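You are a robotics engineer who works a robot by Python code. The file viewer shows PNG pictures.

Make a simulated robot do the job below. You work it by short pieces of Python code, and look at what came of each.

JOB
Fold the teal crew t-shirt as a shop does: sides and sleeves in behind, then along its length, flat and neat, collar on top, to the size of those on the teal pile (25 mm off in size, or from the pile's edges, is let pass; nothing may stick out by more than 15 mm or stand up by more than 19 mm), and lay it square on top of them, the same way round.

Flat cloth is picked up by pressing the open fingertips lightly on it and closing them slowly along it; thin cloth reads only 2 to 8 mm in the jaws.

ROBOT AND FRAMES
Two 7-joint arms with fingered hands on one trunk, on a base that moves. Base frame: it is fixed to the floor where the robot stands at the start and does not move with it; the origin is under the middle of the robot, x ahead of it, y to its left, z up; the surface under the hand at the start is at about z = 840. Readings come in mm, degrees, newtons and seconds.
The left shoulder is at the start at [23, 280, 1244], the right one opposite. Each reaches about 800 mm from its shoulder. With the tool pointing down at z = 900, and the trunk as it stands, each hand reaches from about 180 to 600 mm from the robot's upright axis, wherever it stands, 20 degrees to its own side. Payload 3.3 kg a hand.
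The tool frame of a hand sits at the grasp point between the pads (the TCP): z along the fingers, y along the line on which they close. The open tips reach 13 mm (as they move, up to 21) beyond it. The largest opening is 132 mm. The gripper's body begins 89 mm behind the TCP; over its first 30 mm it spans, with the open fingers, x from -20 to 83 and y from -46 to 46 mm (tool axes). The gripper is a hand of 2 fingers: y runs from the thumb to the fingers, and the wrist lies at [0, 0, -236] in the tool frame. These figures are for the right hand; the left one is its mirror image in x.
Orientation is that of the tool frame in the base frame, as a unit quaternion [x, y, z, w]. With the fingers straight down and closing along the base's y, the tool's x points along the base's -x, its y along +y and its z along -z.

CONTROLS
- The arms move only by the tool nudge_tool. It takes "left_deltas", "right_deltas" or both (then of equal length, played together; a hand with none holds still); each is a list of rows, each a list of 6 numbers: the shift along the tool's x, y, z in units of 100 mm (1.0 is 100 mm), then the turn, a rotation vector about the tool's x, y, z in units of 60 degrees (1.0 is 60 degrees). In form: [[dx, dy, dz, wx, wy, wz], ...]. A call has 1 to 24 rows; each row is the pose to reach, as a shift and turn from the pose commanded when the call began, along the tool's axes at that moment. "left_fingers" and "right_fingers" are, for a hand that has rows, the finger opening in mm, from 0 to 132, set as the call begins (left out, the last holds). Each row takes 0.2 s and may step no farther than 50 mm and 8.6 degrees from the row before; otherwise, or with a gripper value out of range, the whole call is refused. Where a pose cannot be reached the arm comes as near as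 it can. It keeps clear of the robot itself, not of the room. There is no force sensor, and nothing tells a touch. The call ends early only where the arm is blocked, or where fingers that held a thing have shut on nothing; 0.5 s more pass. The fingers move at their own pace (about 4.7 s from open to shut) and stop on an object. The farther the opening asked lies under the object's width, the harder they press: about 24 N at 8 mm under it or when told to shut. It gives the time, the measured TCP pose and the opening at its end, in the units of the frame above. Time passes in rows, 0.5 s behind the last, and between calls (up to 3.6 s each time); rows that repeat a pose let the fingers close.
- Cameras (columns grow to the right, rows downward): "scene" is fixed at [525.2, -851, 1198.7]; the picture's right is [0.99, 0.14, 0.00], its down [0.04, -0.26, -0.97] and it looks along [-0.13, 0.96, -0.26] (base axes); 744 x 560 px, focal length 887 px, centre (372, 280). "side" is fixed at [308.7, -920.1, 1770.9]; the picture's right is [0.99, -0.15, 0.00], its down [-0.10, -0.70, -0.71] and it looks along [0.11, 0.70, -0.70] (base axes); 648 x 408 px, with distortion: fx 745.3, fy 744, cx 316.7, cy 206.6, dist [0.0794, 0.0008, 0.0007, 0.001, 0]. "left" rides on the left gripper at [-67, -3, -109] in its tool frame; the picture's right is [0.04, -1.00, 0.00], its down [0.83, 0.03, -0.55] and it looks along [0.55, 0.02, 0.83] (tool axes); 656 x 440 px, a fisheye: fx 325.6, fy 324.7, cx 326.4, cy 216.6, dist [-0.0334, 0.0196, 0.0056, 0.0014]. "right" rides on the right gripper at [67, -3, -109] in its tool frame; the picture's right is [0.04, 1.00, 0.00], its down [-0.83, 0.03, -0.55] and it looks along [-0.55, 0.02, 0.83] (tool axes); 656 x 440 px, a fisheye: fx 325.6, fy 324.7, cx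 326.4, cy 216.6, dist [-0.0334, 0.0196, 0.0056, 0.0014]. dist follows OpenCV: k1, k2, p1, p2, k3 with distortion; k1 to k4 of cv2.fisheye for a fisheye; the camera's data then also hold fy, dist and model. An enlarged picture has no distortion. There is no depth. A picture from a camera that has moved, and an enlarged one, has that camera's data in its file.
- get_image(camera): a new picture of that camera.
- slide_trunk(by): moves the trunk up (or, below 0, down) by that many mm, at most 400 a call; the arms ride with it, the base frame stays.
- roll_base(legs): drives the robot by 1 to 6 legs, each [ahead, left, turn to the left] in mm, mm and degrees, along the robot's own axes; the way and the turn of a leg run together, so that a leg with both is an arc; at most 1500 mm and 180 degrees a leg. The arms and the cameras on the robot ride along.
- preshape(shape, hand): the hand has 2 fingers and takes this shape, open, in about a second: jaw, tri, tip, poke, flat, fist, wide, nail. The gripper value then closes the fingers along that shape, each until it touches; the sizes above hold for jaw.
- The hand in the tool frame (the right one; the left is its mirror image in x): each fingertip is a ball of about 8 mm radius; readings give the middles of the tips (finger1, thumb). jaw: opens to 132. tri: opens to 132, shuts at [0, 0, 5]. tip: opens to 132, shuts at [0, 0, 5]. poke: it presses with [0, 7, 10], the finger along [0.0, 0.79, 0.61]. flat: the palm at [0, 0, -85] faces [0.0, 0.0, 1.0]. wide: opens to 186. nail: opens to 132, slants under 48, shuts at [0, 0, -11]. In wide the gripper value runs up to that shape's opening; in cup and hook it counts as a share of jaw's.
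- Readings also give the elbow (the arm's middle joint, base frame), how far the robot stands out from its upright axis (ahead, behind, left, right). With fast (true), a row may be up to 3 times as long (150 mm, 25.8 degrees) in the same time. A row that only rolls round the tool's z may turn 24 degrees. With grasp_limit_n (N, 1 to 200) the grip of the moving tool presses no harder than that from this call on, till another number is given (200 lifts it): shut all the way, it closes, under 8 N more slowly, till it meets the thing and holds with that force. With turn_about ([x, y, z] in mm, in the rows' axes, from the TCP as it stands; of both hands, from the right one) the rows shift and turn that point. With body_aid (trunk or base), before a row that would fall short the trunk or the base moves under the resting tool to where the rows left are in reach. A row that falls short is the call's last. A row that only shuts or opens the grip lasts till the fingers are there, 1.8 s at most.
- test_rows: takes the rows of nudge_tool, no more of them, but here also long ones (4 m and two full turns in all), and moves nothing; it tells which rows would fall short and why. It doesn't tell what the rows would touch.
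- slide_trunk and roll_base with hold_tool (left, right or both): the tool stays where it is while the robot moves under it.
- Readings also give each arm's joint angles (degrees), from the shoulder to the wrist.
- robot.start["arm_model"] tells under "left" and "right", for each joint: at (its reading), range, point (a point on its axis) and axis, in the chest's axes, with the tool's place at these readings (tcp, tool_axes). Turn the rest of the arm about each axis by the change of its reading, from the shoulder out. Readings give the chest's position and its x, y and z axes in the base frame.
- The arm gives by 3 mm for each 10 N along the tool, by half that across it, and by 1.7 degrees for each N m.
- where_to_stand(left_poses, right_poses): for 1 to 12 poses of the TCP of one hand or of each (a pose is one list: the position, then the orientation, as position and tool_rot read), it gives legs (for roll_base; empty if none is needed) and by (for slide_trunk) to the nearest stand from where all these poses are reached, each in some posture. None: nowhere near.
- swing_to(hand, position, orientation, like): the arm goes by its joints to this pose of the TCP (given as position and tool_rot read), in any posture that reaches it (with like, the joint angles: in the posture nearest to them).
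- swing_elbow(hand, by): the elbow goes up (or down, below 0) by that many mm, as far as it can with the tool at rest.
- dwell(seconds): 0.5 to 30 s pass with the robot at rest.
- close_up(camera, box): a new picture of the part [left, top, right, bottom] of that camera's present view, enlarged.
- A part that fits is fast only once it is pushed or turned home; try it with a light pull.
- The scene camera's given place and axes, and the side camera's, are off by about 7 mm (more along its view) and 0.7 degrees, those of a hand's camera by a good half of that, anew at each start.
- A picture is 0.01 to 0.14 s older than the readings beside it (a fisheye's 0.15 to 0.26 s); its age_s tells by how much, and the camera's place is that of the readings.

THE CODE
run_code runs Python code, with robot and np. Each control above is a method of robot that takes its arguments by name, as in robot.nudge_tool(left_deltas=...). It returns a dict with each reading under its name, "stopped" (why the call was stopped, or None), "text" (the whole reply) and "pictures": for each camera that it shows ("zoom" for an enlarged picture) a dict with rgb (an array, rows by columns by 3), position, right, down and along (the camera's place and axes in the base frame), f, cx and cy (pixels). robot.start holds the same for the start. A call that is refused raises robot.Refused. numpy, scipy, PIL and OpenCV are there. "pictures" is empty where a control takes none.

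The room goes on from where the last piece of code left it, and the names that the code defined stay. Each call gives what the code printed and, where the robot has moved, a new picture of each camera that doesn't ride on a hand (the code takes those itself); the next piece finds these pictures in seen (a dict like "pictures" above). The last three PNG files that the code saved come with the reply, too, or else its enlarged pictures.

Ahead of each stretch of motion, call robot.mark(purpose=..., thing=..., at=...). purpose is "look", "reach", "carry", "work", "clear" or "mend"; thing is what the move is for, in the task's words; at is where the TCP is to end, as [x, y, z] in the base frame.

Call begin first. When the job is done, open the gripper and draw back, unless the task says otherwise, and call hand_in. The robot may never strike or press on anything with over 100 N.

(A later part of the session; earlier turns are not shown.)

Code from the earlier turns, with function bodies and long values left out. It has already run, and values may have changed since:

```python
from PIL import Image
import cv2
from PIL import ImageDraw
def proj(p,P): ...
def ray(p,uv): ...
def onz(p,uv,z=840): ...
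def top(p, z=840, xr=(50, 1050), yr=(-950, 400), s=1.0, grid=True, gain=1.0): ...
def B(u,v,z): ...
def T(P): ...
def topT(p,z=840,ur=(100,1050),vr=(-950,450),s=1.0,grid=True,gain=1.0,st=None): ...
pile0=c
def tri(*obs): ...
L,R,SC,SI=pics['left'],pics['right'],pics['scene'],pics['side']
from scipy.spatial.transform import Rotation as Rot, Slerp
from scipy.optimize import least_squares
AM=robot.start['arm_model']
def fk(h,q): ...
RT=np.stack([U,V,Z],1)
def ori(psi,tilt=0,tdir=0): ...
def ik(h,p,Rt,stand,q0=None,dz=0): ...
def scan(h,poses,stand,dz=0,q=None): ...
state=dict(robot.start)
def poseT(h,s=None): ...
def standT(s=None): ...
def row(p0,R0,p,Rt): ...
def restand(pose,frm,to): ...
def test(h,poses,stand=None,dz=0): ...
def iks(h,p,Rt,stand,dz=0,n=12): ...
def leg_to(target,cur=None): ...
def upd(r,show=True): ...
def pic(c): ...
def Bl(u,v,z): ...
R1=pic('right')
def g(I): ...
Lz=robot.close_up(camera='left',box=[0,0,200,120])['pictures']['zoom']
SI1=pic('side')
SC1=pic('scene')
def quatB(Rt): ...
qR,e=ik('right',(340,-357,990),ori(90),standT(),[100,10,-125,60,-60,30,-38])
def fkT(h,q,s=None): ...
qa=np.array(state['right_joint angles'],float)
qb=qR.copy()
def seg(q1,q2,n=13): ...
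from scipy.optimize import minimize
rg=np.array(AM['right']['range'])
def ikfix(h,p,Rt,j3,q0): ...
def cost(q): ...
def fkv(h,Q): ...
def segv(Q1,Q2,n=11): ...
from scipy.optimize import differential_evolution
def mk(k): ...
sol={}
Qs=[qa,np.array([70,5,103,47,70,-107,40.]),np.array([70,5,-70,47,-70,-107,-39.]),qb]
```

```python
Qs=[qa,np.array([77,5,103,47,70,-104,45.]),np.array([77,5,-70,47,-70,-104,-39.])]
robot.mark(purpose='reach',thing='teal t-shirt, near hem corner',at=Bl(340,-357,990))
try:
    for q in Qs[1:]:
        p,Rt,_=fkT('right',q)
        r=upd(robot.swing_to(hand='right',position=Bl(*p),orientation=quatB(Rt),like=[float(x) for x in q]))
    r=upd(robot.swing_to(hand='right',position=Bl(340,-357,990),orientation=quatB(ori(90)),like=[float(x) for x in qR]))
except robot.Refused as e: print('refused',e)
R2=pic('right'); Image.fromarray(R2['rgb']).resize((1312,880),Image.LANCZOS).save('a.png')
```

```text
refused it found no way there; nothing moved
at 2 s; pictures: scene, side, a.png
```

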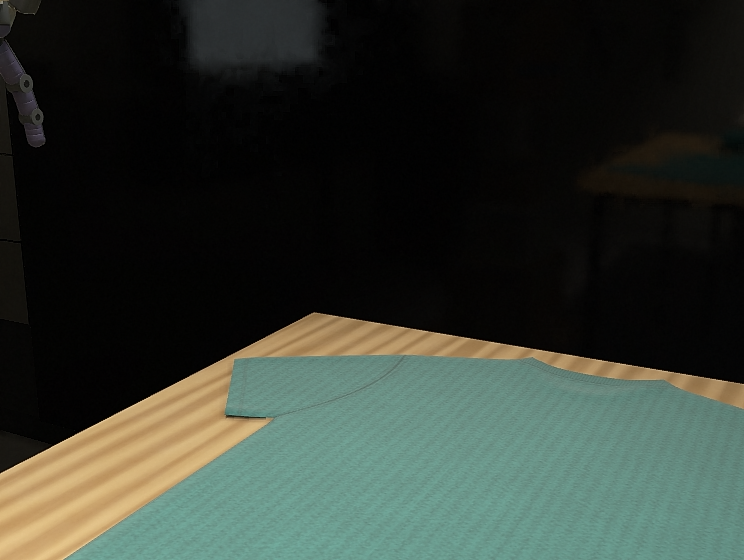

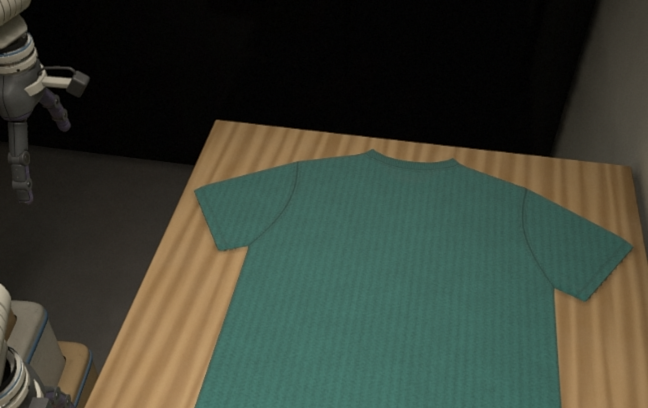

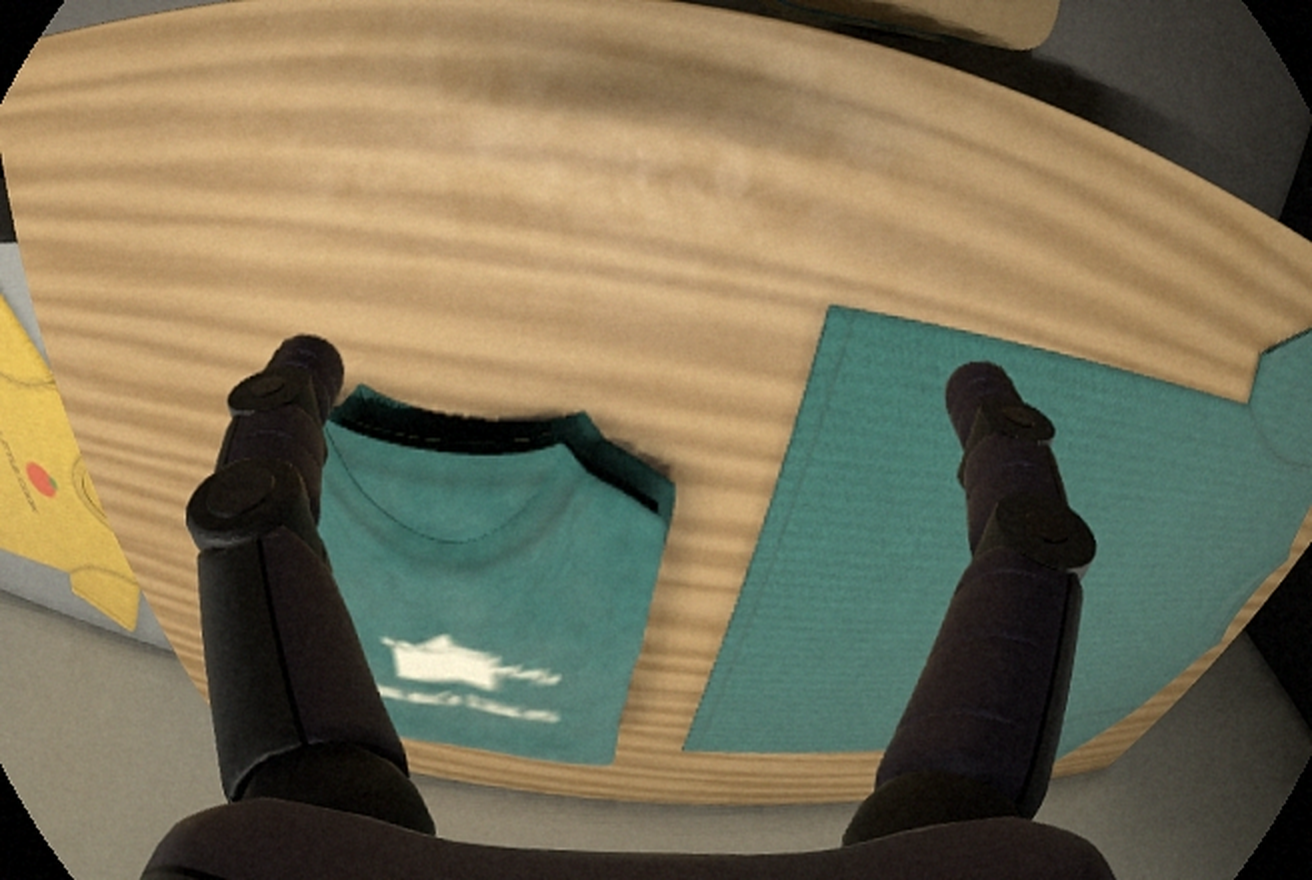

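```python
x,y=Qs[0],Qs[1]
r=test('right',[fkT('right',x+(y-x)*t)[:2] for t in np.linspace(0.1,1,10)])
r=test('right',[((340,-357,990),ori(90))])
r=test('right',[((340,-420,990),ori(45)),((340,-357,990),ori(90)),((340,-357,860),ori(90))])
r=test('right',[((420,-450,1020),ori(40,35)),((480,-400,1000),ori(70,60)),((380,-300,900),ori(90,60)),((340,-357,960),ori(90,0)),((110,-357,880),ori(90,0))])
r=test('right',[((340,-357,990),ori(0)),((340,-357,860),ori(0)),((110,-357,880),ori(0))])
r=test('right',[((340,-357,990),ori(0,25)),((340,-357,860),ori(0,25)),((110,-357,880),ori(0,0))])
```

```text
right every row is in reach
right fingertips at the last pose, as now bent (base frame): [[301.0, -482.0, 1034.0], [322.0, -583.0, 1140.0]]
right every row is in reach
right fingertips at the last pose, as now bent (base frame): [[138.0, -422.0, 986.0], [278.0, -469.0, 987.0]]
right every row is in reach
right fingertips at the last pose, as now bent (base frame): [[138.0, -422.0, 856.0], [278.0, -469.0, 857.0]]
right right hand would fall short: row 2, 3, 4, 5 (row 2: the arm would meet the robot's body; short by 56.0 mm and 27.0 degrees; another posture of the arm reaches the last pose; with body_aid the robot looks for a place from which the rows are in reach)
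right fingertips at the last pose, as now bent (base frame): [[-80.0, -349.0, 876.0], [60.0, -396.0, 876.0]]
right right hand would fall short: row 3 (row 3: the arm would meet the robot's body; short by 208.0 mm and 0.0 degrees; another posture of the arm reaches the last pose; with body_aid the robot looks for a place from which the rows are in reach)
right fingertips at the last pose, as now bent (base frame): [[14.0, -302.0, 876.0], [-33.0, -442.0, 876.0]]
right right hand would fall short: row 1, 2, 3 (row 1: the arm would meet the robot's body; short by 86.0 mm and 12.0 degrees; another posture of the arm reaches the last pose; with body_aid the robot looks for a place from which the rows are in reach)
right fingertips at the last pose, as now bent (base frame): [[14.0, -302.0, 876.0], [-33.0, -442.0, 876.0]]
at 2 s; pictures: scene, side
```

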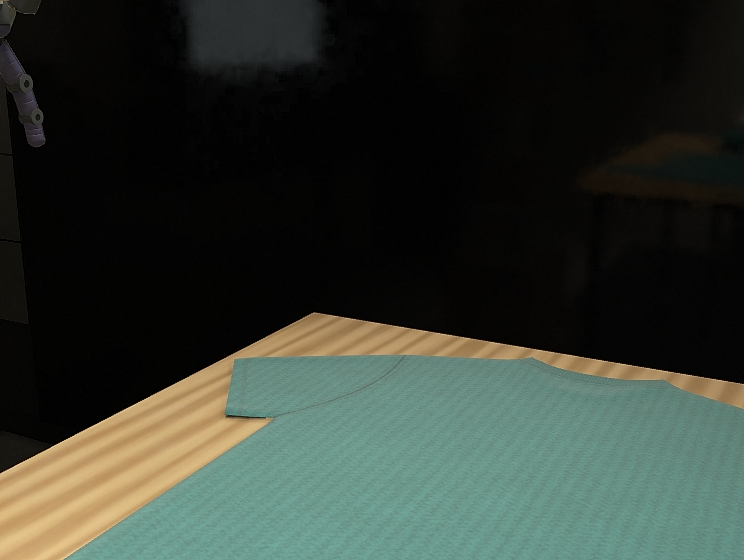

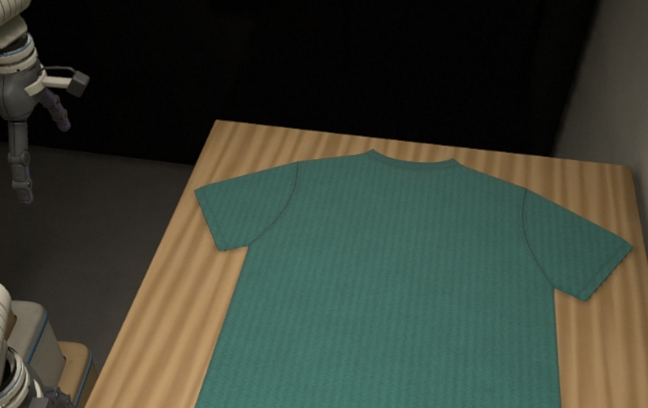

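```python
tail=[((340,-357,990),ori(90)),((340,-357,860),ori(90)),((110,-357,880),ori(90))]
def jp(Qs,ns):
    out=[]
    for x,y,n in zip(Qs[:-1],Qs[1:],ns): out+=[fkT('right',x+(y-x)*t)[:2] for t in np.linspace(1/n,1,n)]
    return out
def t2(h,poses):
    p0,R0=poseT(h)
    try: r=robot.test_rows(**{h+'_deltas':[row(p0,R0,p,Rt) for p,Rt in poses]})
    except robot.Refused as e: return 'REF '+str(e)
    return r['text'].split('\n')[0][:150]
print(t2('right',jp(Qs+[qb],(5,8,4))+tail))
for j4,j5,j6 in ((47,40,-104),(30,30,-90),(20,20,-60),(15,0,-60),(30,0,-70)):
    Q2=[qa,np.array([77,5,103,j4,j5,j6,45.]),np.array([77,5,-70,j4,-j5,j6,-39.]),qb]
    print(j4,j5,j6,t2('right',jp(Q2,(5,8,4))+tail))
```

```text
right hand would fall short: row 7, 8, 9, 10, 11, 12, 13, 14, 15, 16, 17, 18, 19, 20 (row 7: joint 5, 7 at its end (1 is at the shoulder); short by 5.
47 40 -104 right hand would fall short: row 7, 8, 9, 10, 11, 12, 13, 14, 15, 16, 17, 18, 19, 20 (row 7: the arm would meet the robot's body; short by 4.0 mm and 
30 30 -90 right hand would fall short: row 7 (row 7: the arm would meet the robot's body; short by 14.0 mm and 232.0 degrees; another posture of the arm reaches
20 20 -60 right hand would fall short: row 7 (row 7: joint 3 at its end (1 is at the shoulder); short by 11.0 mm and 220.0 degrees; another posture of the arm r
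15 0 -60 right hand would fall short: row 6 (row 6: the arm would meet the robot's body; short by 30.0 mm and 282.0 degrees; another posture of the arm reaches
30 0 -70 right hand would fall short: row 6 (row 6: joint 3 at its end (1 is at the shoulder); short by 3.0 mm and 222.0 degrees; another posture of the arm re
at 2 s; pictures: scene, side
```

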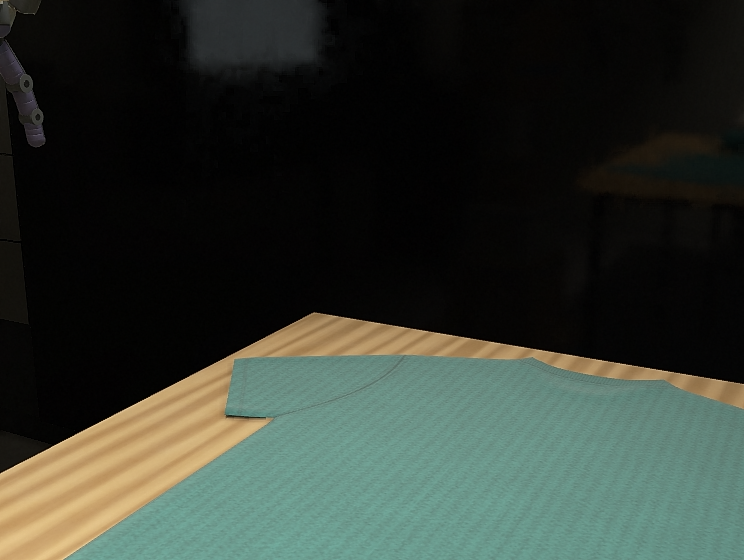

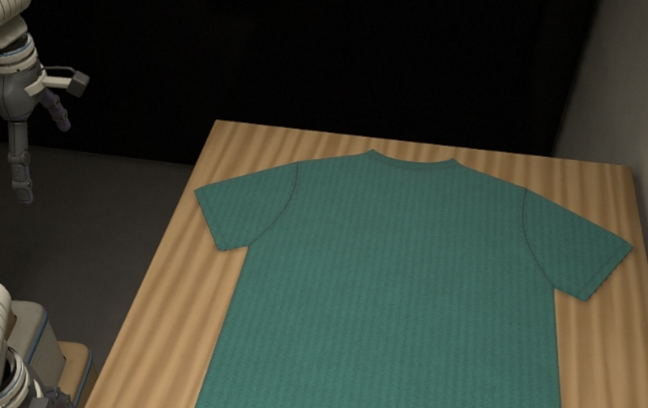

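```python
def mk2(k):
    def c(X):
        X=X.T; N=len(X); Qs=[np.tile(qa,(N,1))]+[X[:,7*i:7*i+7] for i in range(k)]+[np.tile(qb,(N,1))]; c=0
        for x,y in zip(Qs[:-1],Qs[1:]):
            d,s,l,zm=segv(x,y); c=c+l+20*np.maximum(0,d-130)+20*np.maximum(0,s-20)+20*np.maximum(0,985-zm)+0.3*np.abs(x-y).sum(1)
        return c
    return c
for lim in (60,75):
  bd=[(-40,160),(10,100),(-135,135),(15,130),(-65,65),(-lim,lim),(-150,150)]
  for seed in (0,1):
    s=differential_evolution(mk2(2),bd*2,vectorized=True,updating='deferred',seed=seed,maxiter=600,popsize=12,polish=False,tol=1e-3)
    Q2=[qa]+list(s.x.reshape(2,7))+[qb]; sol[lim,seed]=Q2; print(lim,round(s.fun))
    for x,y in zip(Q2[:-1],Q2[1:]): print('  ',y.round(),fkv('right',y)[0].round(),fkT('right',y)[1].as_matrix()[:,2].round(2),np.round(segv(x[None],y[None])).ravel())
```

```text
60 1572
   [51. 10. 25. 15. 65. 54. 27.] [ 356. -739. 1062.] [ 0.33 -0.81  0.49] [ 128.    0.  474. 1062.]
   [ 59.  54. -25.  15. -65.  53. -18.] [ 427. -628. 1091.] [0.84 0.54 0.07] [ 128.    0.  343. 1062.]
   [ 111.   12. -131.   57.  -69.   36.  -40.] [ 346. -354.  990.] [ 0.  0. -1.] [ 90.   5. 473. 985.]
60 1165
   [ 69.  19. 130.  15.  11. -60.  91.] [ 551. -499. 1007.] [0.91 0.42 0.02] [ 56.  20. 397. 987.]
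   [ 82.  10. -86.  26. -35. -60.   4.] [ 545. -492. 1023.] [ 0.64 -0.64 -0.43] [ 33.  12. 100. 994.]
   [ 111.   12. -131.   57.  -69.   36.  -40.] [ 346. -354.  990.] [ 0.  0. -1.] [118.   5. 367. 985.]
75 1122
   [ 66.  21. 129.  16.  14. -75.  94.] [ 508. -482. 1007.] [0.82 0.56 0.14] [ 76.  20. 410. 987.]
   [ 82.  10. -72.  36. -65. -75. -12.] [ 484. -462. 1023.] [ 0.52 -0.67 -0.53] [ 39.  18. 126. 989.]
   [ 111.   12. -131.   57.  -69.   36.  -40.] [ 346. -354.  990.] [ 0.  0. -1.] [ 92.   5. 275. 985.]
75 1122
   [ 66.  22. 129.  16.  15. -75.  73.] [ 507. -493. 1006.] [0.83 0.55 0.12] [ 73.  19. 404. 986.]
   [ 82.  10. -71.  35. -65. -75.  67.] [ 482. -462. 1018.] [ 0.51 -0.67 -0.54] [ 37.  17. 129. 989.]
   [ 111.   12. -131.   57.  -69.   36.  -40.] [ 346. -354.  990.] [ 0.  0. -1.] [ 94.   5. 277. 985.]
at 2 s; pictures: none, as the robot has not moved
```

```python
Qs=[qa,np.array([75,19,128,18,11,-58,80.]),np.array([86,10,-86,26,-35,-58,4.]),qb]
handpts=np.array([[0,83,13],[0,-83,13],[95,0,-109],[-50,0,-109],[0,50,-109],[0,-50,-109]])
ok=True
for x,y in zip(Qs[:-1],Qs[1:]):
    zs=[];ws=[]
    for t in np.linspace(0,1,15):
        p,Rt,pts=fkT('right',x+(y-x)*t); zs.append((p+Rt.apply(handpts))[:,2].min()); ws.append(pts[5][2])
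    print(np.round(segv(x[None],y[None])).ravel(),round(min(zs)),round(min(ws))); ok&=min(zs)>935
if ok:
  robot.mark(purpose='reach',thing='teal t-shirt, near hem corner',at=Bl(340,-357,990))
  try:
    for q in Qs[1:3]:
        p,Rt,_=fkT('right',q)
        r=upd(robot.swing_to(hand='right',position=Bl(*p),orientation=quatB(Rt),like=[float(x) for x in q]))
        if np.abs(np.array(state['right_joint angles'])-q).max()>35: raise RuntimeError('other posture')
    r=upd(robot.swing_to(hand='right',position=Bl(340,-357,990),orientation=quatB(ori(90)),like=[float(x) for x in qR]))
  except (robot.Refused,RuntimeError) as e: print('refused',e)
```

```text
[  66.   41.  406. 1020.] 976 1046
[  40.    3.  136. 1057.] 976 1046
[116.   1. 382. 989.] 956 1165
t 4.5 stopped None stand [-186.3 -135.1    5.2] chest z 1242.8
  left [  96.7  -85.  1113.1] z-axis [-0.  0. -1.] y-axis [-0.09  1.    0.  ] gap 132.0 [[0.2, 73.9, 5.0], [-0.8, -75.3, 5.3]] [134.  -3. -97. 102. -69.  40. -70.]
  right [ 576.8 -516.1 1056.9] z-axis [0.92 0.38 0.06] y-axis [-0.17  0.54 -0.83] gap 132.0 [[-0.1, 74.6, 5.1], [0.4, -74.7, 5.5]] [ 76.  19. 128.  20.  12. -59.  79.]
t 9.8 stopped None stand [-186.3 -135.1    5.2] chest z 1242.8
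  left [  96.7  -85.  1113.1] z-axis [-0.  0. -1.] y-axis [-0.09  1.    0.  ] gap 132.0 [[0.2, 73.9, 5.0], [-0.8, -75.3, 5.3]] [134.  -3. -97. 102. -70.  40. -70.]
  right [ 568.8 -485.5 1067.9] z-axis [ 0.68 -0.61 -0.4 ] y-axis [ 0.46  0.78 -0.42] gap 132.0 [[-0.1, 74.6, 5.1], [0.4, -74.7, 5.5]] [ 86.  11. -85.  28. -35. -59.   3.]
t 12.5 stopped None stand [-186.3 -135.1    5.2] chest z 1243.2
  left [  96.5  -84.9 1113.1] z-axis [-0.  0. -1.] y-axis [-0.09  1.    0.  ] gap 132.0 [[0.2, 73.9, 5.0], [-0.8, -75.3, 5.3]] [134.  -3. -97. 102. -69.  40. -70.]
  right [ 340.5 -356.7  990.1] z-axis [ 0.  0. -1.] y-axis [-1. -0. -0.] gap 132.0 [[-0.1, 74.6, 5.1], [0.4, -75.2, 5.5]] [ 112.   16. -127.   63.  -71.   31.  -39.]
at 13 s; pictures: scene, side
```

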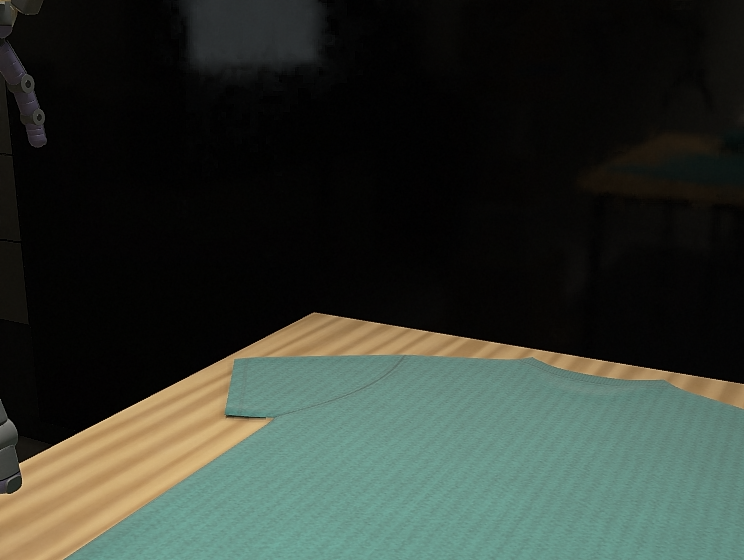

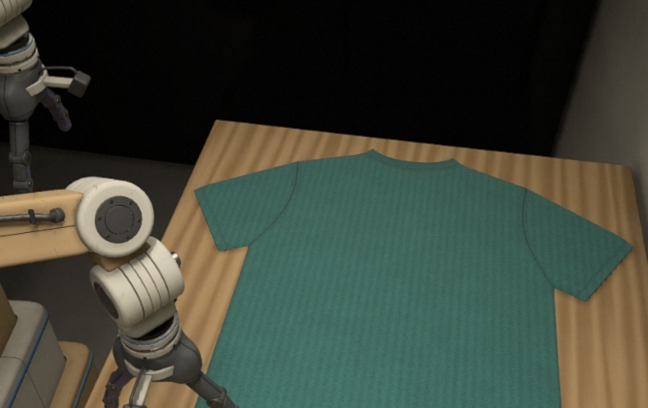

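```python
from scipy.interpolate import PchipInterpolator
cmd={h:poseT(h) for h in('left','right')}
def sync():
    for h in('left','right'): cmd[h]=poseT(h)
def path(h,wps,n,ease=True,ts=None):
    P=np.array([cmd[h][0]]+[np.array(w[0],float) for w in wps]); Rs=Rot.concatenate([cmd[h][1]]+[w[1] for w in wps])
    if ts is None:
        d=np.linalg.norm(np.diff(P,axis=0),axis=1)+np.degrees((Rs[:-1].inv()*Rs[1:]).magnitude())*3+1e-3
        ts=np.r_[0,np.cumsum(d)]/d.sum()
    s=np.linspace(0,1,n+1)[1:]
    if ease: s=s-0.55*np.sin(2*np.pi*s)/(2*np.pi)
    s=np.clip(s,0,1)
    return list(zip(PchipInterpolator(ts,P)(s),Slerp(ts,Rs)(s)))
def rows_of(h,ps): return [[float(x) for x in row(*cmd[h],p,Rt)] for p,Rt in ps]
def play(left=None,right=None,lf=None,rf=None,check=True,show=True,**kw):
    a={}
    for h,ps,f in(('left',left,lf),('right',right,rf)):
        if ps is not None:
            a[h+'_deltas']=rows_of(h,ps)
    if check:
        t=robot.test_rows(**a)['text']
        if 'short' in t: print('TEST:',t); raise RuntimeError('not in reach')
    if lf is not None: a['left_fingers']=lf
    if rf is not None: a['right_fingers']=rf
    r=robot.nudge_tool(**a,**kw)
    for h,ps in(('left',left),('right',right)):
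        if ps is not None: cmd[h]=(np.array(ps[-1][0],float),ps[-1][1])
    upd(r,show)
    if show: print('  err',[(poseT(h)[0]-cmd[h][0]).round(1) for h in('left','right')])
    if r.get('stopped'): print(r['text'])
    return r
def pair(a,b,name):
    W=Image.new('RGB',(a.width+b.width,max(a.height,b.height))); W.paste(a,(0,0)); W.paste(b,(a.width,0)); W.save(name)
def IM(p,s=1): return Image.fromarray(p['rgb']).resize((int(p['rgb'].shape[1]*s),int(p['rgb'].shape[0]*s)),Image.LANCZOS)
R2=pic('right')
robot.mark(purpose='reach',thing='teal t-shirt, near sleeve tip and hem corner',at=Bl(224,157,860))
r=play(left=path('left',[((200,120,1000),ori(70)),((224,157,880),ori(90))],20),right=path('right',[((346,-360,880),ori(90))],20),lf=34,rf=34)
L3=pic('left');R3=pic('right'); pair(IM(L3),IM(R3),'a.png')
pair(topT(L3,z=842,ur=(150,400),vr=(0,280),s=2.5),topT(R3,z=842,ur=(220,470),vr=(-440,-160),s=2.5),'b.png')
```

```text
t 17.5 stopped None stand [-186.3 -135.1    5.2] chest z 1244.6
  left [223.7 158.3 880.7] z-axis [-0.  0. -1.] y-axis [-1. -0.  0.] gap 33.7 [[-0.7, 24.7, 5.5], [0.1, -26.6, 6.0]] [ 100.   25. -122.   88.  -62.   10.  -33.]
  right [ 345.3 -360.7  879.6] z-axis [-0.  0. -1.] y-axis [-1. -0.  0.] gap 32.7 [[0.0, 23.9, 5.2], [0.1, -25.9, 5.0]] [  96.   15. -125.   55.  -63.   23.  -41.]
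  err [array([-0.3,  1.3,  0.7]), array([-0.7, -0.7, -0.4])]
at 18 s; pictures: scene, side, a.png, b.png
```

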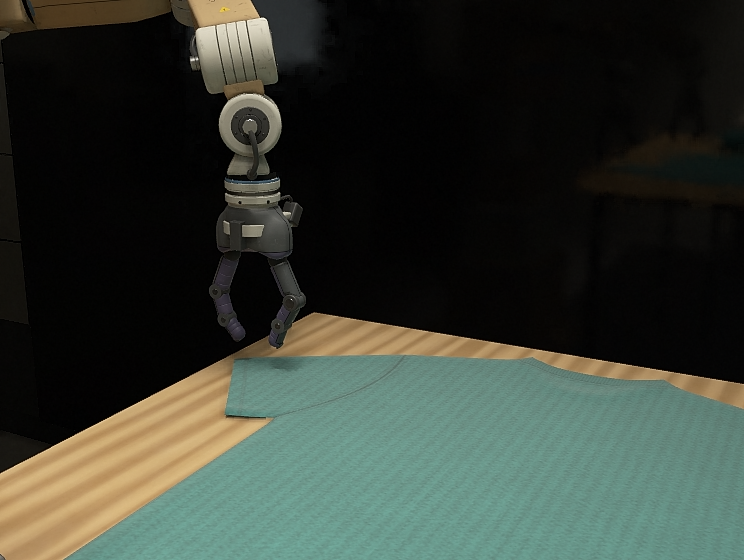

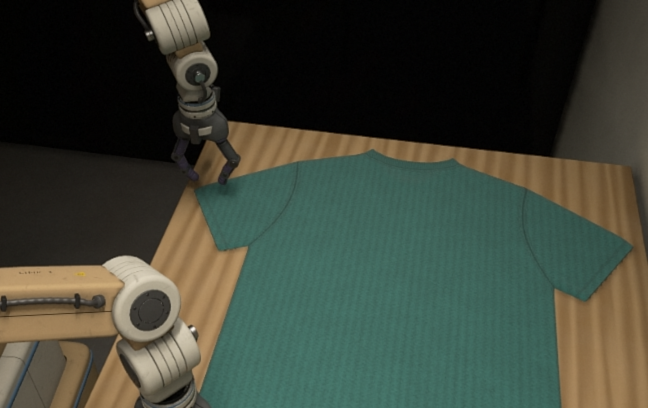

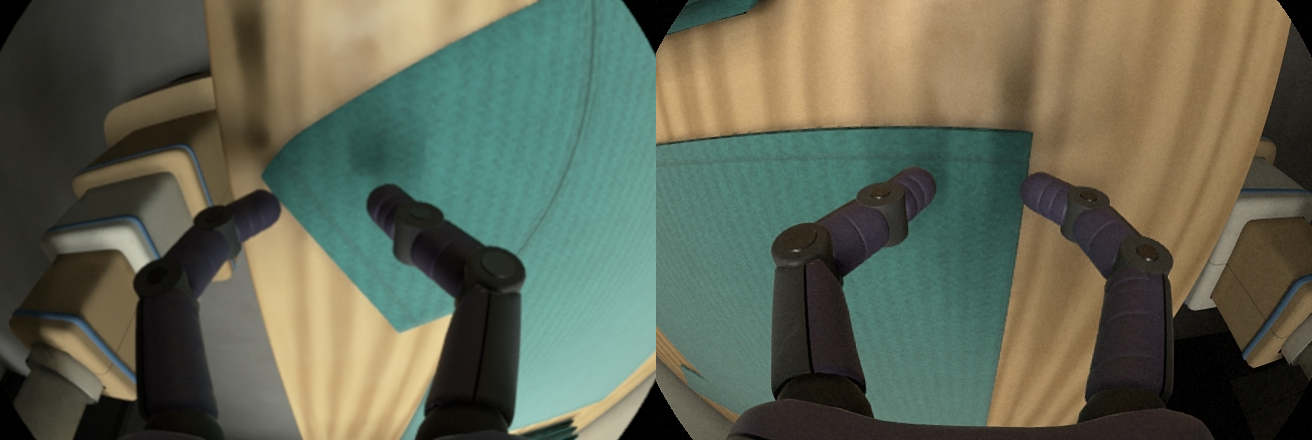

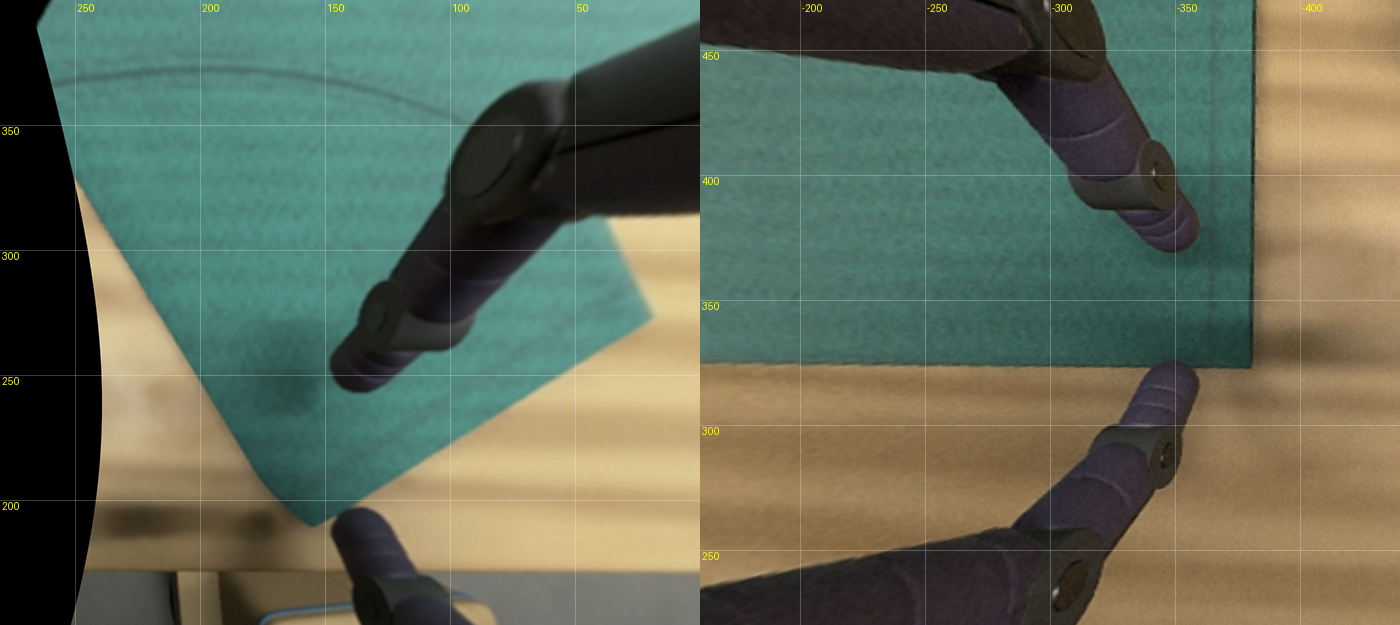

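```python
SI3=seen['side']; SC3=seen['scene']
feat={'ntip':(192,158),'nlow':(276,22),'narm':(322,42),'nhem':(320,-378),'fhem':(818,-381),'farm':(821,34),'flow':(869,16),'ftip':(954,147),'ncol':(498,327),'fcol':(652,325)}
views={'L':(L,'left',['ntip','nlow','narm','nhem']),'Lz':(Lz,'left',['ntip','nlow','narm']),'L3':(L3,'left',['ntip','nlow']),
 'R':(R,'right',['narm','flow','farm','ftip','fhem','ncol']),'p0':(pile0,'right',['nhem','fhem']),'R1':(R1,'right',['nhem','fhem','narm','nlow']),'R2':(R2,'right',['nhem']),'R3':(R3,'right',['nhem']),
 'SI':(SI1,'side',['ntip','nlow','narm','farm','flow','ftip','ncol','fcol']),'SC':(SC1,'scene',['ntip','nlow','narm','ncol','fcol'])}
def tealness(p):
    a=p['rgb'].astype('f4')+6; return np.clip(((a[...,1]-a[...,0])/(a[...,1]+a[...,0])+0.12)/0.33,0,1)
obs=[]; tiles=[]
for vn,(p,cam,fs) in views.items():
    tl=cv2.GaussianBlur(tealness(p),(0,0),0.8)
    for f in fs:
        uv,_=proj(p,B(*feat[f],842)); c=np.array(uv,'f4').reshape(1,1,2)
        if not(12<uv[0]<tl.shape[1]-12 and 12<uv[1]<tl.shape[0]-12): continue
        w=11 if vn in('R3','L3','R2','SC') else 7
        c2=cv2.cornerSubPix(tl,c.copy(),(w,w),(-1,-1),(3,50,0.01)).ravel()
        c2=cv2.cornerSubPix(tl,c2.reshape(1,1,2).copy(),(5,5),(-1,-1),(3,50,0.01)).ravel()
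        obs.append((vn,f,c2))
        M=np.array([[4,0,60-4*c2[0]],[0,4,60-4*c2[1]]]); t=cv2.warpAffine(p['rgb'],M,(120,120),flags=cv2.INTER_CUBIC); cv2.circle(t,(60,60),2,(255,0,0),-1); cv2.putText(t,vn+f,(2,12),0,0.4,(255,255,0)); tiles.append(t)
while len(tiles)%10: tiles.append(tiles[0]*0)
Image.fromarray(np.vstack([np.hstack(tiles[i:i+10]) for i in range(0,len(tiles),10)])).save('a.png')
def tipsT(h,s=None):
    s=s or state; p,Rt=poseT(h,s); return p+Rt.apply(np.array(s[h+'_fingertips']))
def marktips(p,hs,sc=1):
    I=IM(p,sc); D=ImageDraw.Draw(I)
    for h in hs:
        for t in tipsT(h):
            uv,_=proj(p,B(*t)); dist=(B(*t)-p['position'])@p['along']; r_=8*p['f']/dist*sc; x,y=(uv+0.5)*sc
            D.ellipse([x-r_,y-r_,x+r_,y+r_],outline='red')
    return I
zl=robot.close_up(camera='left',box=[240,130,420,260])['pictures']['zoom']; zr=robot.close_up(camera='right',box=[240,120,420,250])['pictures']['zoom']
pair(marktips(zl,['left']),marktips(zr,['right']),'b.png')
zs=robot.close_up(camera='scene',box=[200,290,330,390])['pictures']['zoom']; zi=robot.close_up(camera='side',box=[160,140,270,210])['pictures']['zoom']
pair(marktips(zs,['left']),marktips(zi,['left']),'c.png')
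st3=dict(state)
```

```text
at 18 s; pictures: a.png, b.png, c.png
```

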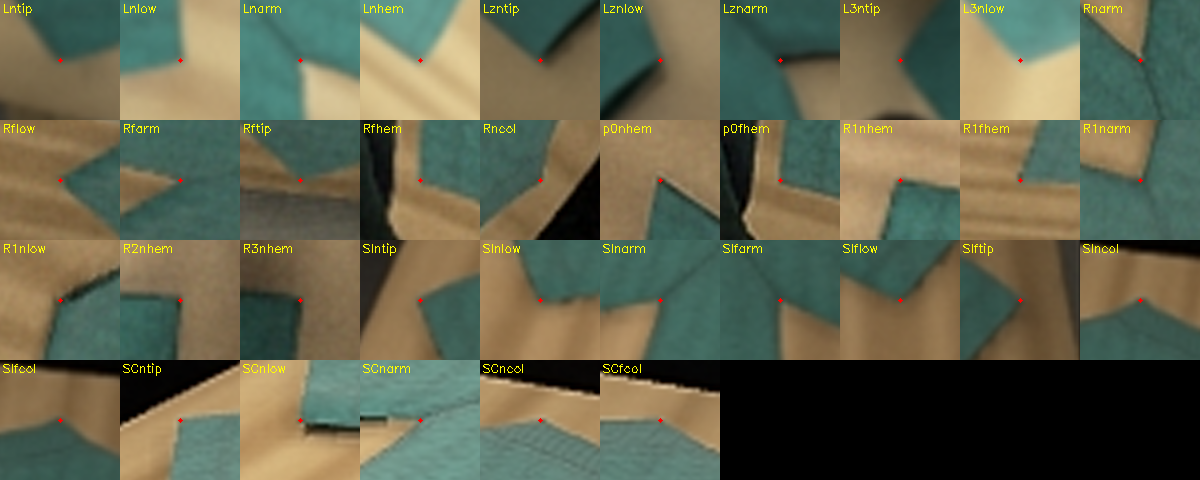

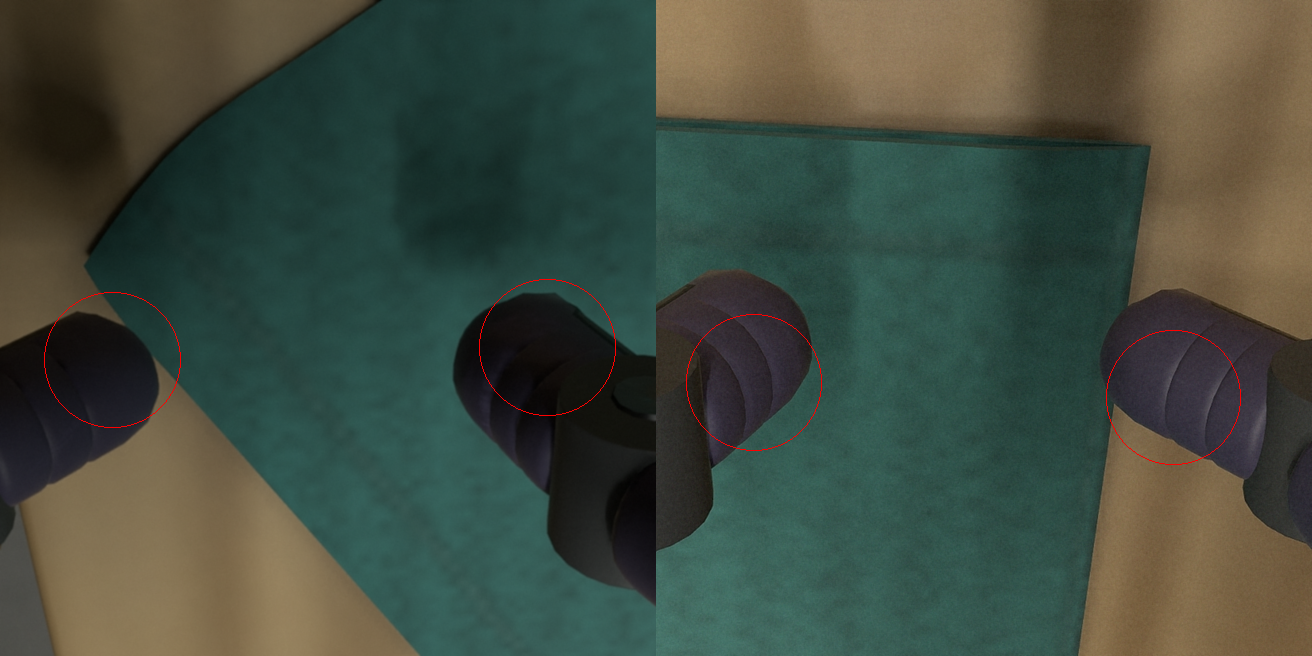

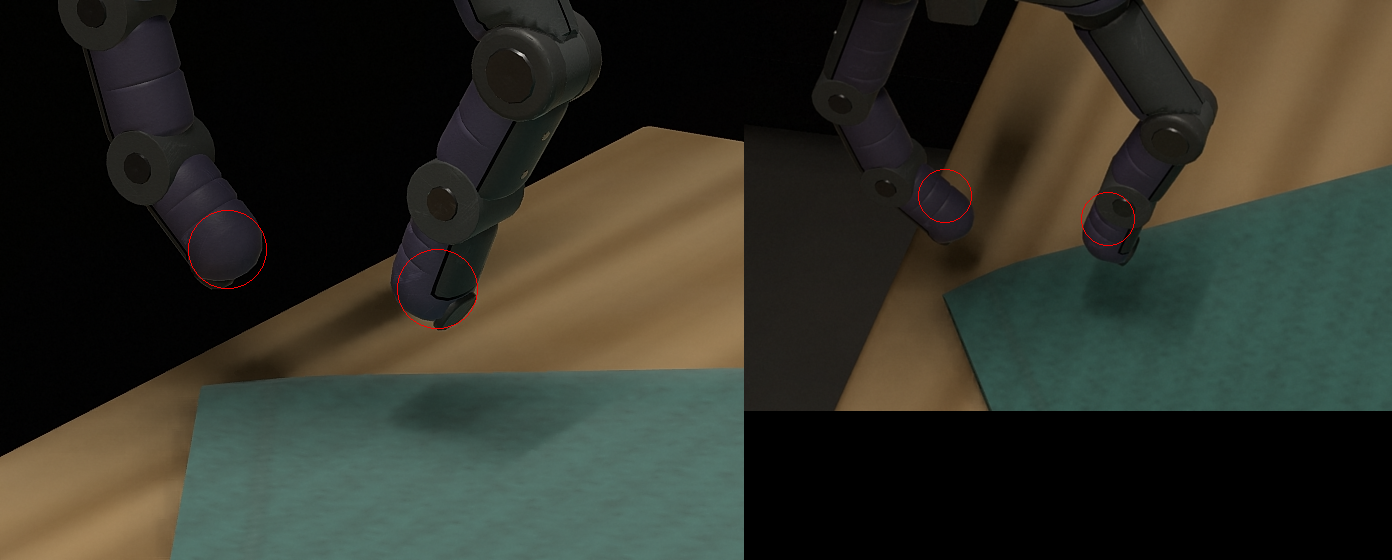

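```python
cams=['left','right','side','scene']; fl=list(feat)
def corr(p,x):
    q=dict(p); A=np.stack([p['right'],p['down'],p['along']],1)
    q['position']=np.asarray(p['position'])+A@x[:3]; A2=A@Rot.from_rotvec(x[3:],degrees=True).as_matrix()
    q['right'],q['down'],q['along']=A2.T; return q
tl_,tr_=tipsT('left',st3),tipsT('right',st3)
tobs=[(zl,'left',tl_[0],(92,380),6),(zl,'left',tl_[1],(521,361),6),(zr,'right',tr_[1],(87,338),6),(zr,'right',tr_[0],(511,357),6),
      (zs,'scene',tl_[0],(224,245),5),(zs,'scene',tl_[1],(430,283),5),(zi,'side',tl_[0],(203,215),4),(zi,'side',tl_[1],(364,238),4)]
def res(x):
    C={c:x[6*i:6*i+6] for i,c in enumerate(cams)}; F=x[24:-1].reshape(-1,3); z0=x[-1]; r=[]
    for vn,f,uv in obs:
        p,cam,_=views[vn]; P=F[fl.index(f)]
        r+=list((proj(corr(p,C[cam]),B(P[0],P[1],z0+P[2]))[0]-uv)/(1.5 if vn in('L3','R3','R2') else 1.0))
    for p,cam,P,uv,s in tobs: r+=list((proj(corr(p,C[cam]),B(*P))[0]-uv)/s)
    for c in cams:
        k=0.55 if c in('left','right') else 1
        r+=list(C[c][:3]/(5*k))+list(C[c][3:]/(0.5*k))
    r+=list(F[:,2]/1.0)
    return np.array(r)
x0=np.r_[np.zeros(24),np.array([[*feat[f],0] for f in fl]).ravel(),842]
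s=least_squares(res,x0,loss='soft_l1'); x=s.x; CAL={c:x[6*i:6*i+6] for i,c in enumerate(cams)}
print({c:v.round(2) for c,v in CAL.items()}); print('z0',x[-1],np.sqrt(np.linalg.inv(s.jac.T@s.jac)[-1,-1]),'rms',np.sqrt(np.mean(res(x)[:2*len(obs)]**2)))
FE={f:x[24:-1].reshape(-1,3)[i] for i,f in enumerate(fl)}
for f in fl: print(f,FE[f].round(1))
def pic(c): return corr(robot.get_image(camera=c)['pictures'][c],CAL[c])
def zoom(c,box): return corr(robot.close_up(camera=c,box=box)['pictures']['zoom'],CAL[c])
```

```text
{'left': array([ 3.28, -2.44, -1.87, -0.41, -0.16,  0.16]), 'right': array([ 1.09,  4.9 ,  2.33,  0.12, -0.05, -0.16]), 'side': array([ 0.22, -0.42, -1.22,  0.18, -0.06,  0.35]), 'scene': array([ 0.74, -0.34, -5.78, -0.03,  0.05, -0.27])}
z0 842.5704143595144 0.9571682986870613 rms 0.5023389592148629
ntip [1.928e+02 1.578e+02 1.000e-01]
nlow [276.3  22.2   0.6]
narm [322.7  41.1  -1. ]
nhem [ 3.219e+02 -3.748e+02 -1.000e-01]
fhem [ 816.9 -378.4   -0. ]
farm [ 8.22e+02  3.51e+01 -1.00e-01]
flow [8.672e+02 1.570e+01 1.000e-01]
ftip [9.527e+02 1.460e+02 1.000e-01]
ncol [4.991e+02 3.259e+02 1.000e-01]
fcol [651.2 322.7   0. ]
at 18 s; pictures: none, as the robot has not moved
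```

```python
robot.mark(purpose='reach',thing='teal t-shirt, near sleeve tip and hem corner',at=Bl(224,154,851))
r=play(left=path('left',[((224,154,851),ori(90))],5),right=path('right',[((349.5,-357.5,852),ori(90))],5))
za=zoom('scene',[200,290,330,390])
r=play(left=[cmd['left']],right=[cmd['right']],lf=0,rf=0)
pair(IM(za),IM(zoom('scene',[200,290,330,390])),'a.png')
pair(IM(zoom('left',[220,110,440,280])),IM(zoom('right',[220,100,440,270])),'b.png')
```

```text
t 19.0 stopped None stand [-186.3 -135.1    5.2] chest z 1244.8
  left [223.4 155.8 854.5] z-axis [ 0.  0. -1.] y-axis [-1. -0. -0.] gap 34.3 [[-0.7, 24.7, 5.5], [0.7, -25.0, 4.7]] [  97.   24. -123.   84.  -60.    8.  -34.]
  right [ 349.8 -358.4  855.2] z-axis [-0. -0. -1.] y-axis [-1. -0.  0.] gap 33.3 [[0.6, 24.6, 4.8], [0.2, -23.6, 3.7]] [  92.   11. -128.   47.  -61.   25.  -43.]
  err [array([-0.6,  1.8,  3.5]), array([ 0.3, -0.9,  3.2])]
t 21.5 stopped None stand [-186.3 -135.1    5.2] chest z 1244.6
  left [224.6 154.9 854.7] z-axis [ 0.  0. -1.] y-axis [-1. -0. -0.] gap 0.0 [[0.3, 5.9, 3.7], [0.4, -7.9, 4.2]] [  97.   24. -123.   85.  -60.    8.  -34.]
  right [ 350.8 -358.1  854.4] z-axis [ 0. -0. -1.] y-axis [-1. -0. -0.] gap 5.3 [[-0.4, 1.0, 3.8], [0.1, -16.4, 4.0]] [  92.   12. -128.   48.  -61.   24.  -42.]
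  err [array([0.6, 0.9, 3.7]), array([ 1.3, -0.6,  2.4])]
at 22 s; pictures: scene, side, a.png, b.png
```

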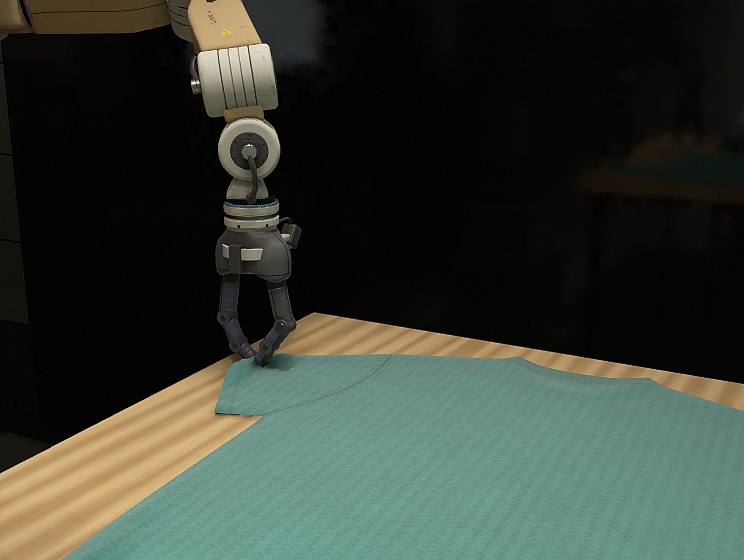

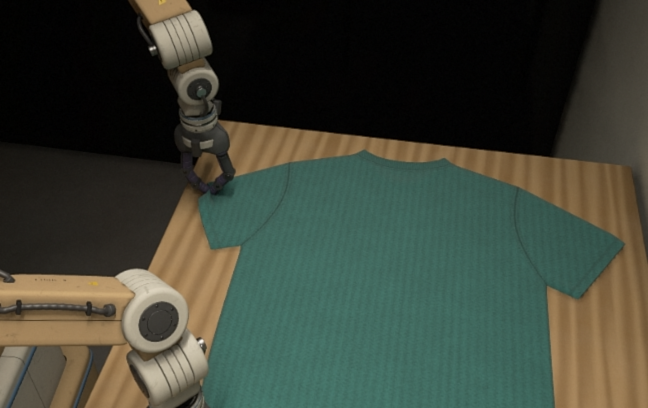

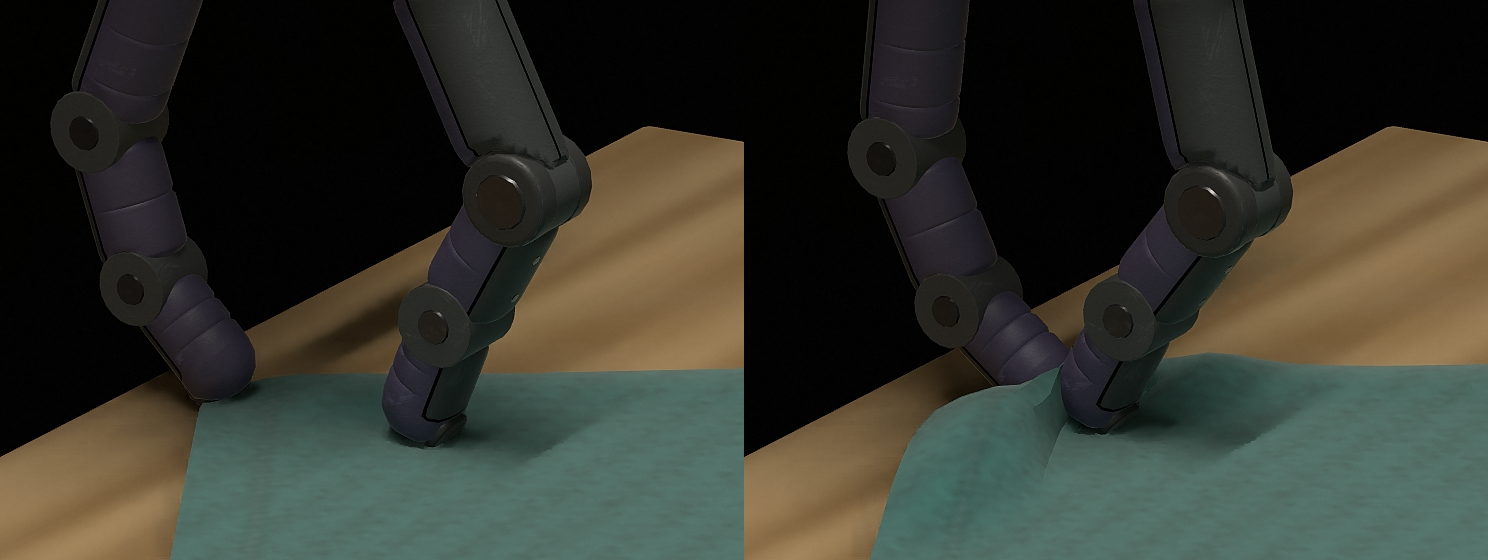

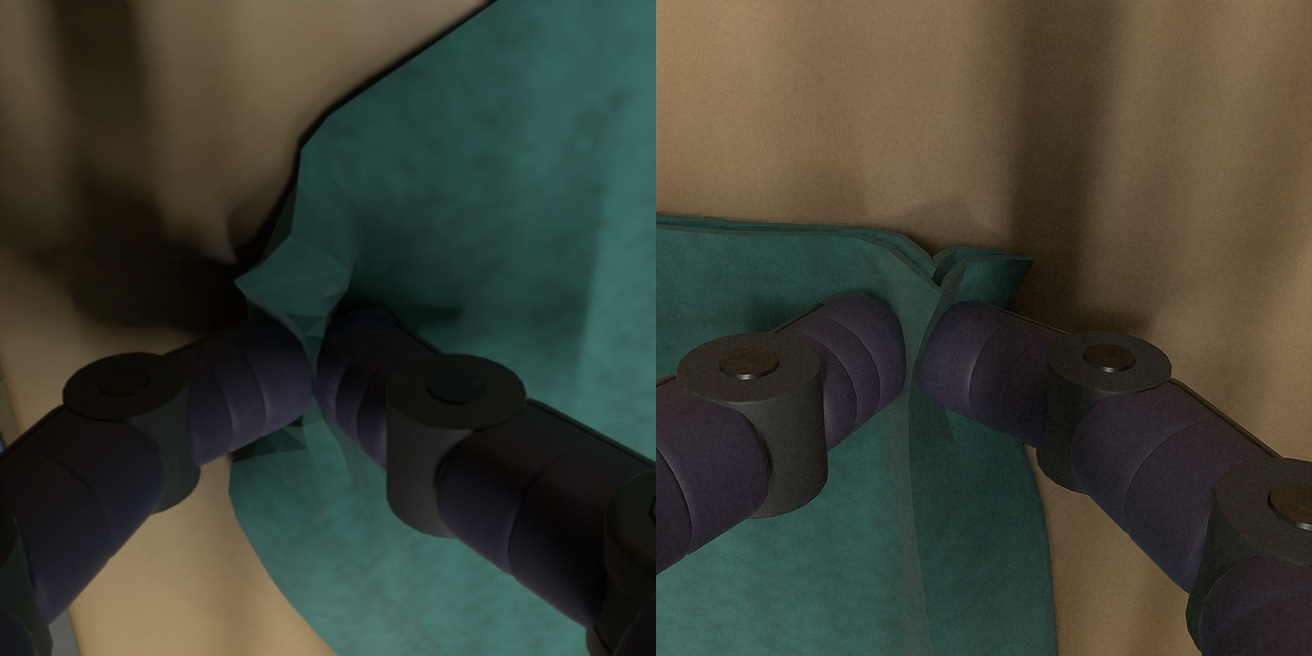

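```python
robot.mark(purpose='work',thing='teal t-shirt, draw it nearer by its near side',at=Bl(190,154,885))
r=play(left=path('left',[((220,154,868),ori(90)),((190,154,885),ori(90))],6),right=path('right',[((346,-357.5,866),ori(90)),((314,-357.5,878),ori(90))],6))
Image.fromarray(zoom('scene',[150,270,350,420])['rgb']).save('a.png')
pair(IM(zoom('left',[180,90,480,320])),IM(zoom('right',[180,90,480,320])),'b.png')
```

```text
t 23.4 stopped None stand [-186.3 -135.1    5.2] chest z 1244.5
  left [189.4 155.  886.5] z-axis [-0.  0. -1.] y-axis [-1. -0.  0.] gap 0.0 [[0.3, 6.0, 5.4], [0.4, -7.9, 4.2]] [ 101.   30. -120.   99.  -64.    5.  -27.]
  right [ 313.1 -358.4  878.2] z-axis [-0. -0. -1.] y-axis [-1.  0.  0.] gap 5.3 [[-0.4, 1.0, 3.8], [0.1, -16.4, 4.0]] [  97.   21. -121.   70.  -65.   14.  -34.]
  err [array([-0.6,  1. ,  1.5]), array([-0.9, -0.9,  0.2])]
at 24 s; pictures: scene, side, a.png, b.png
```

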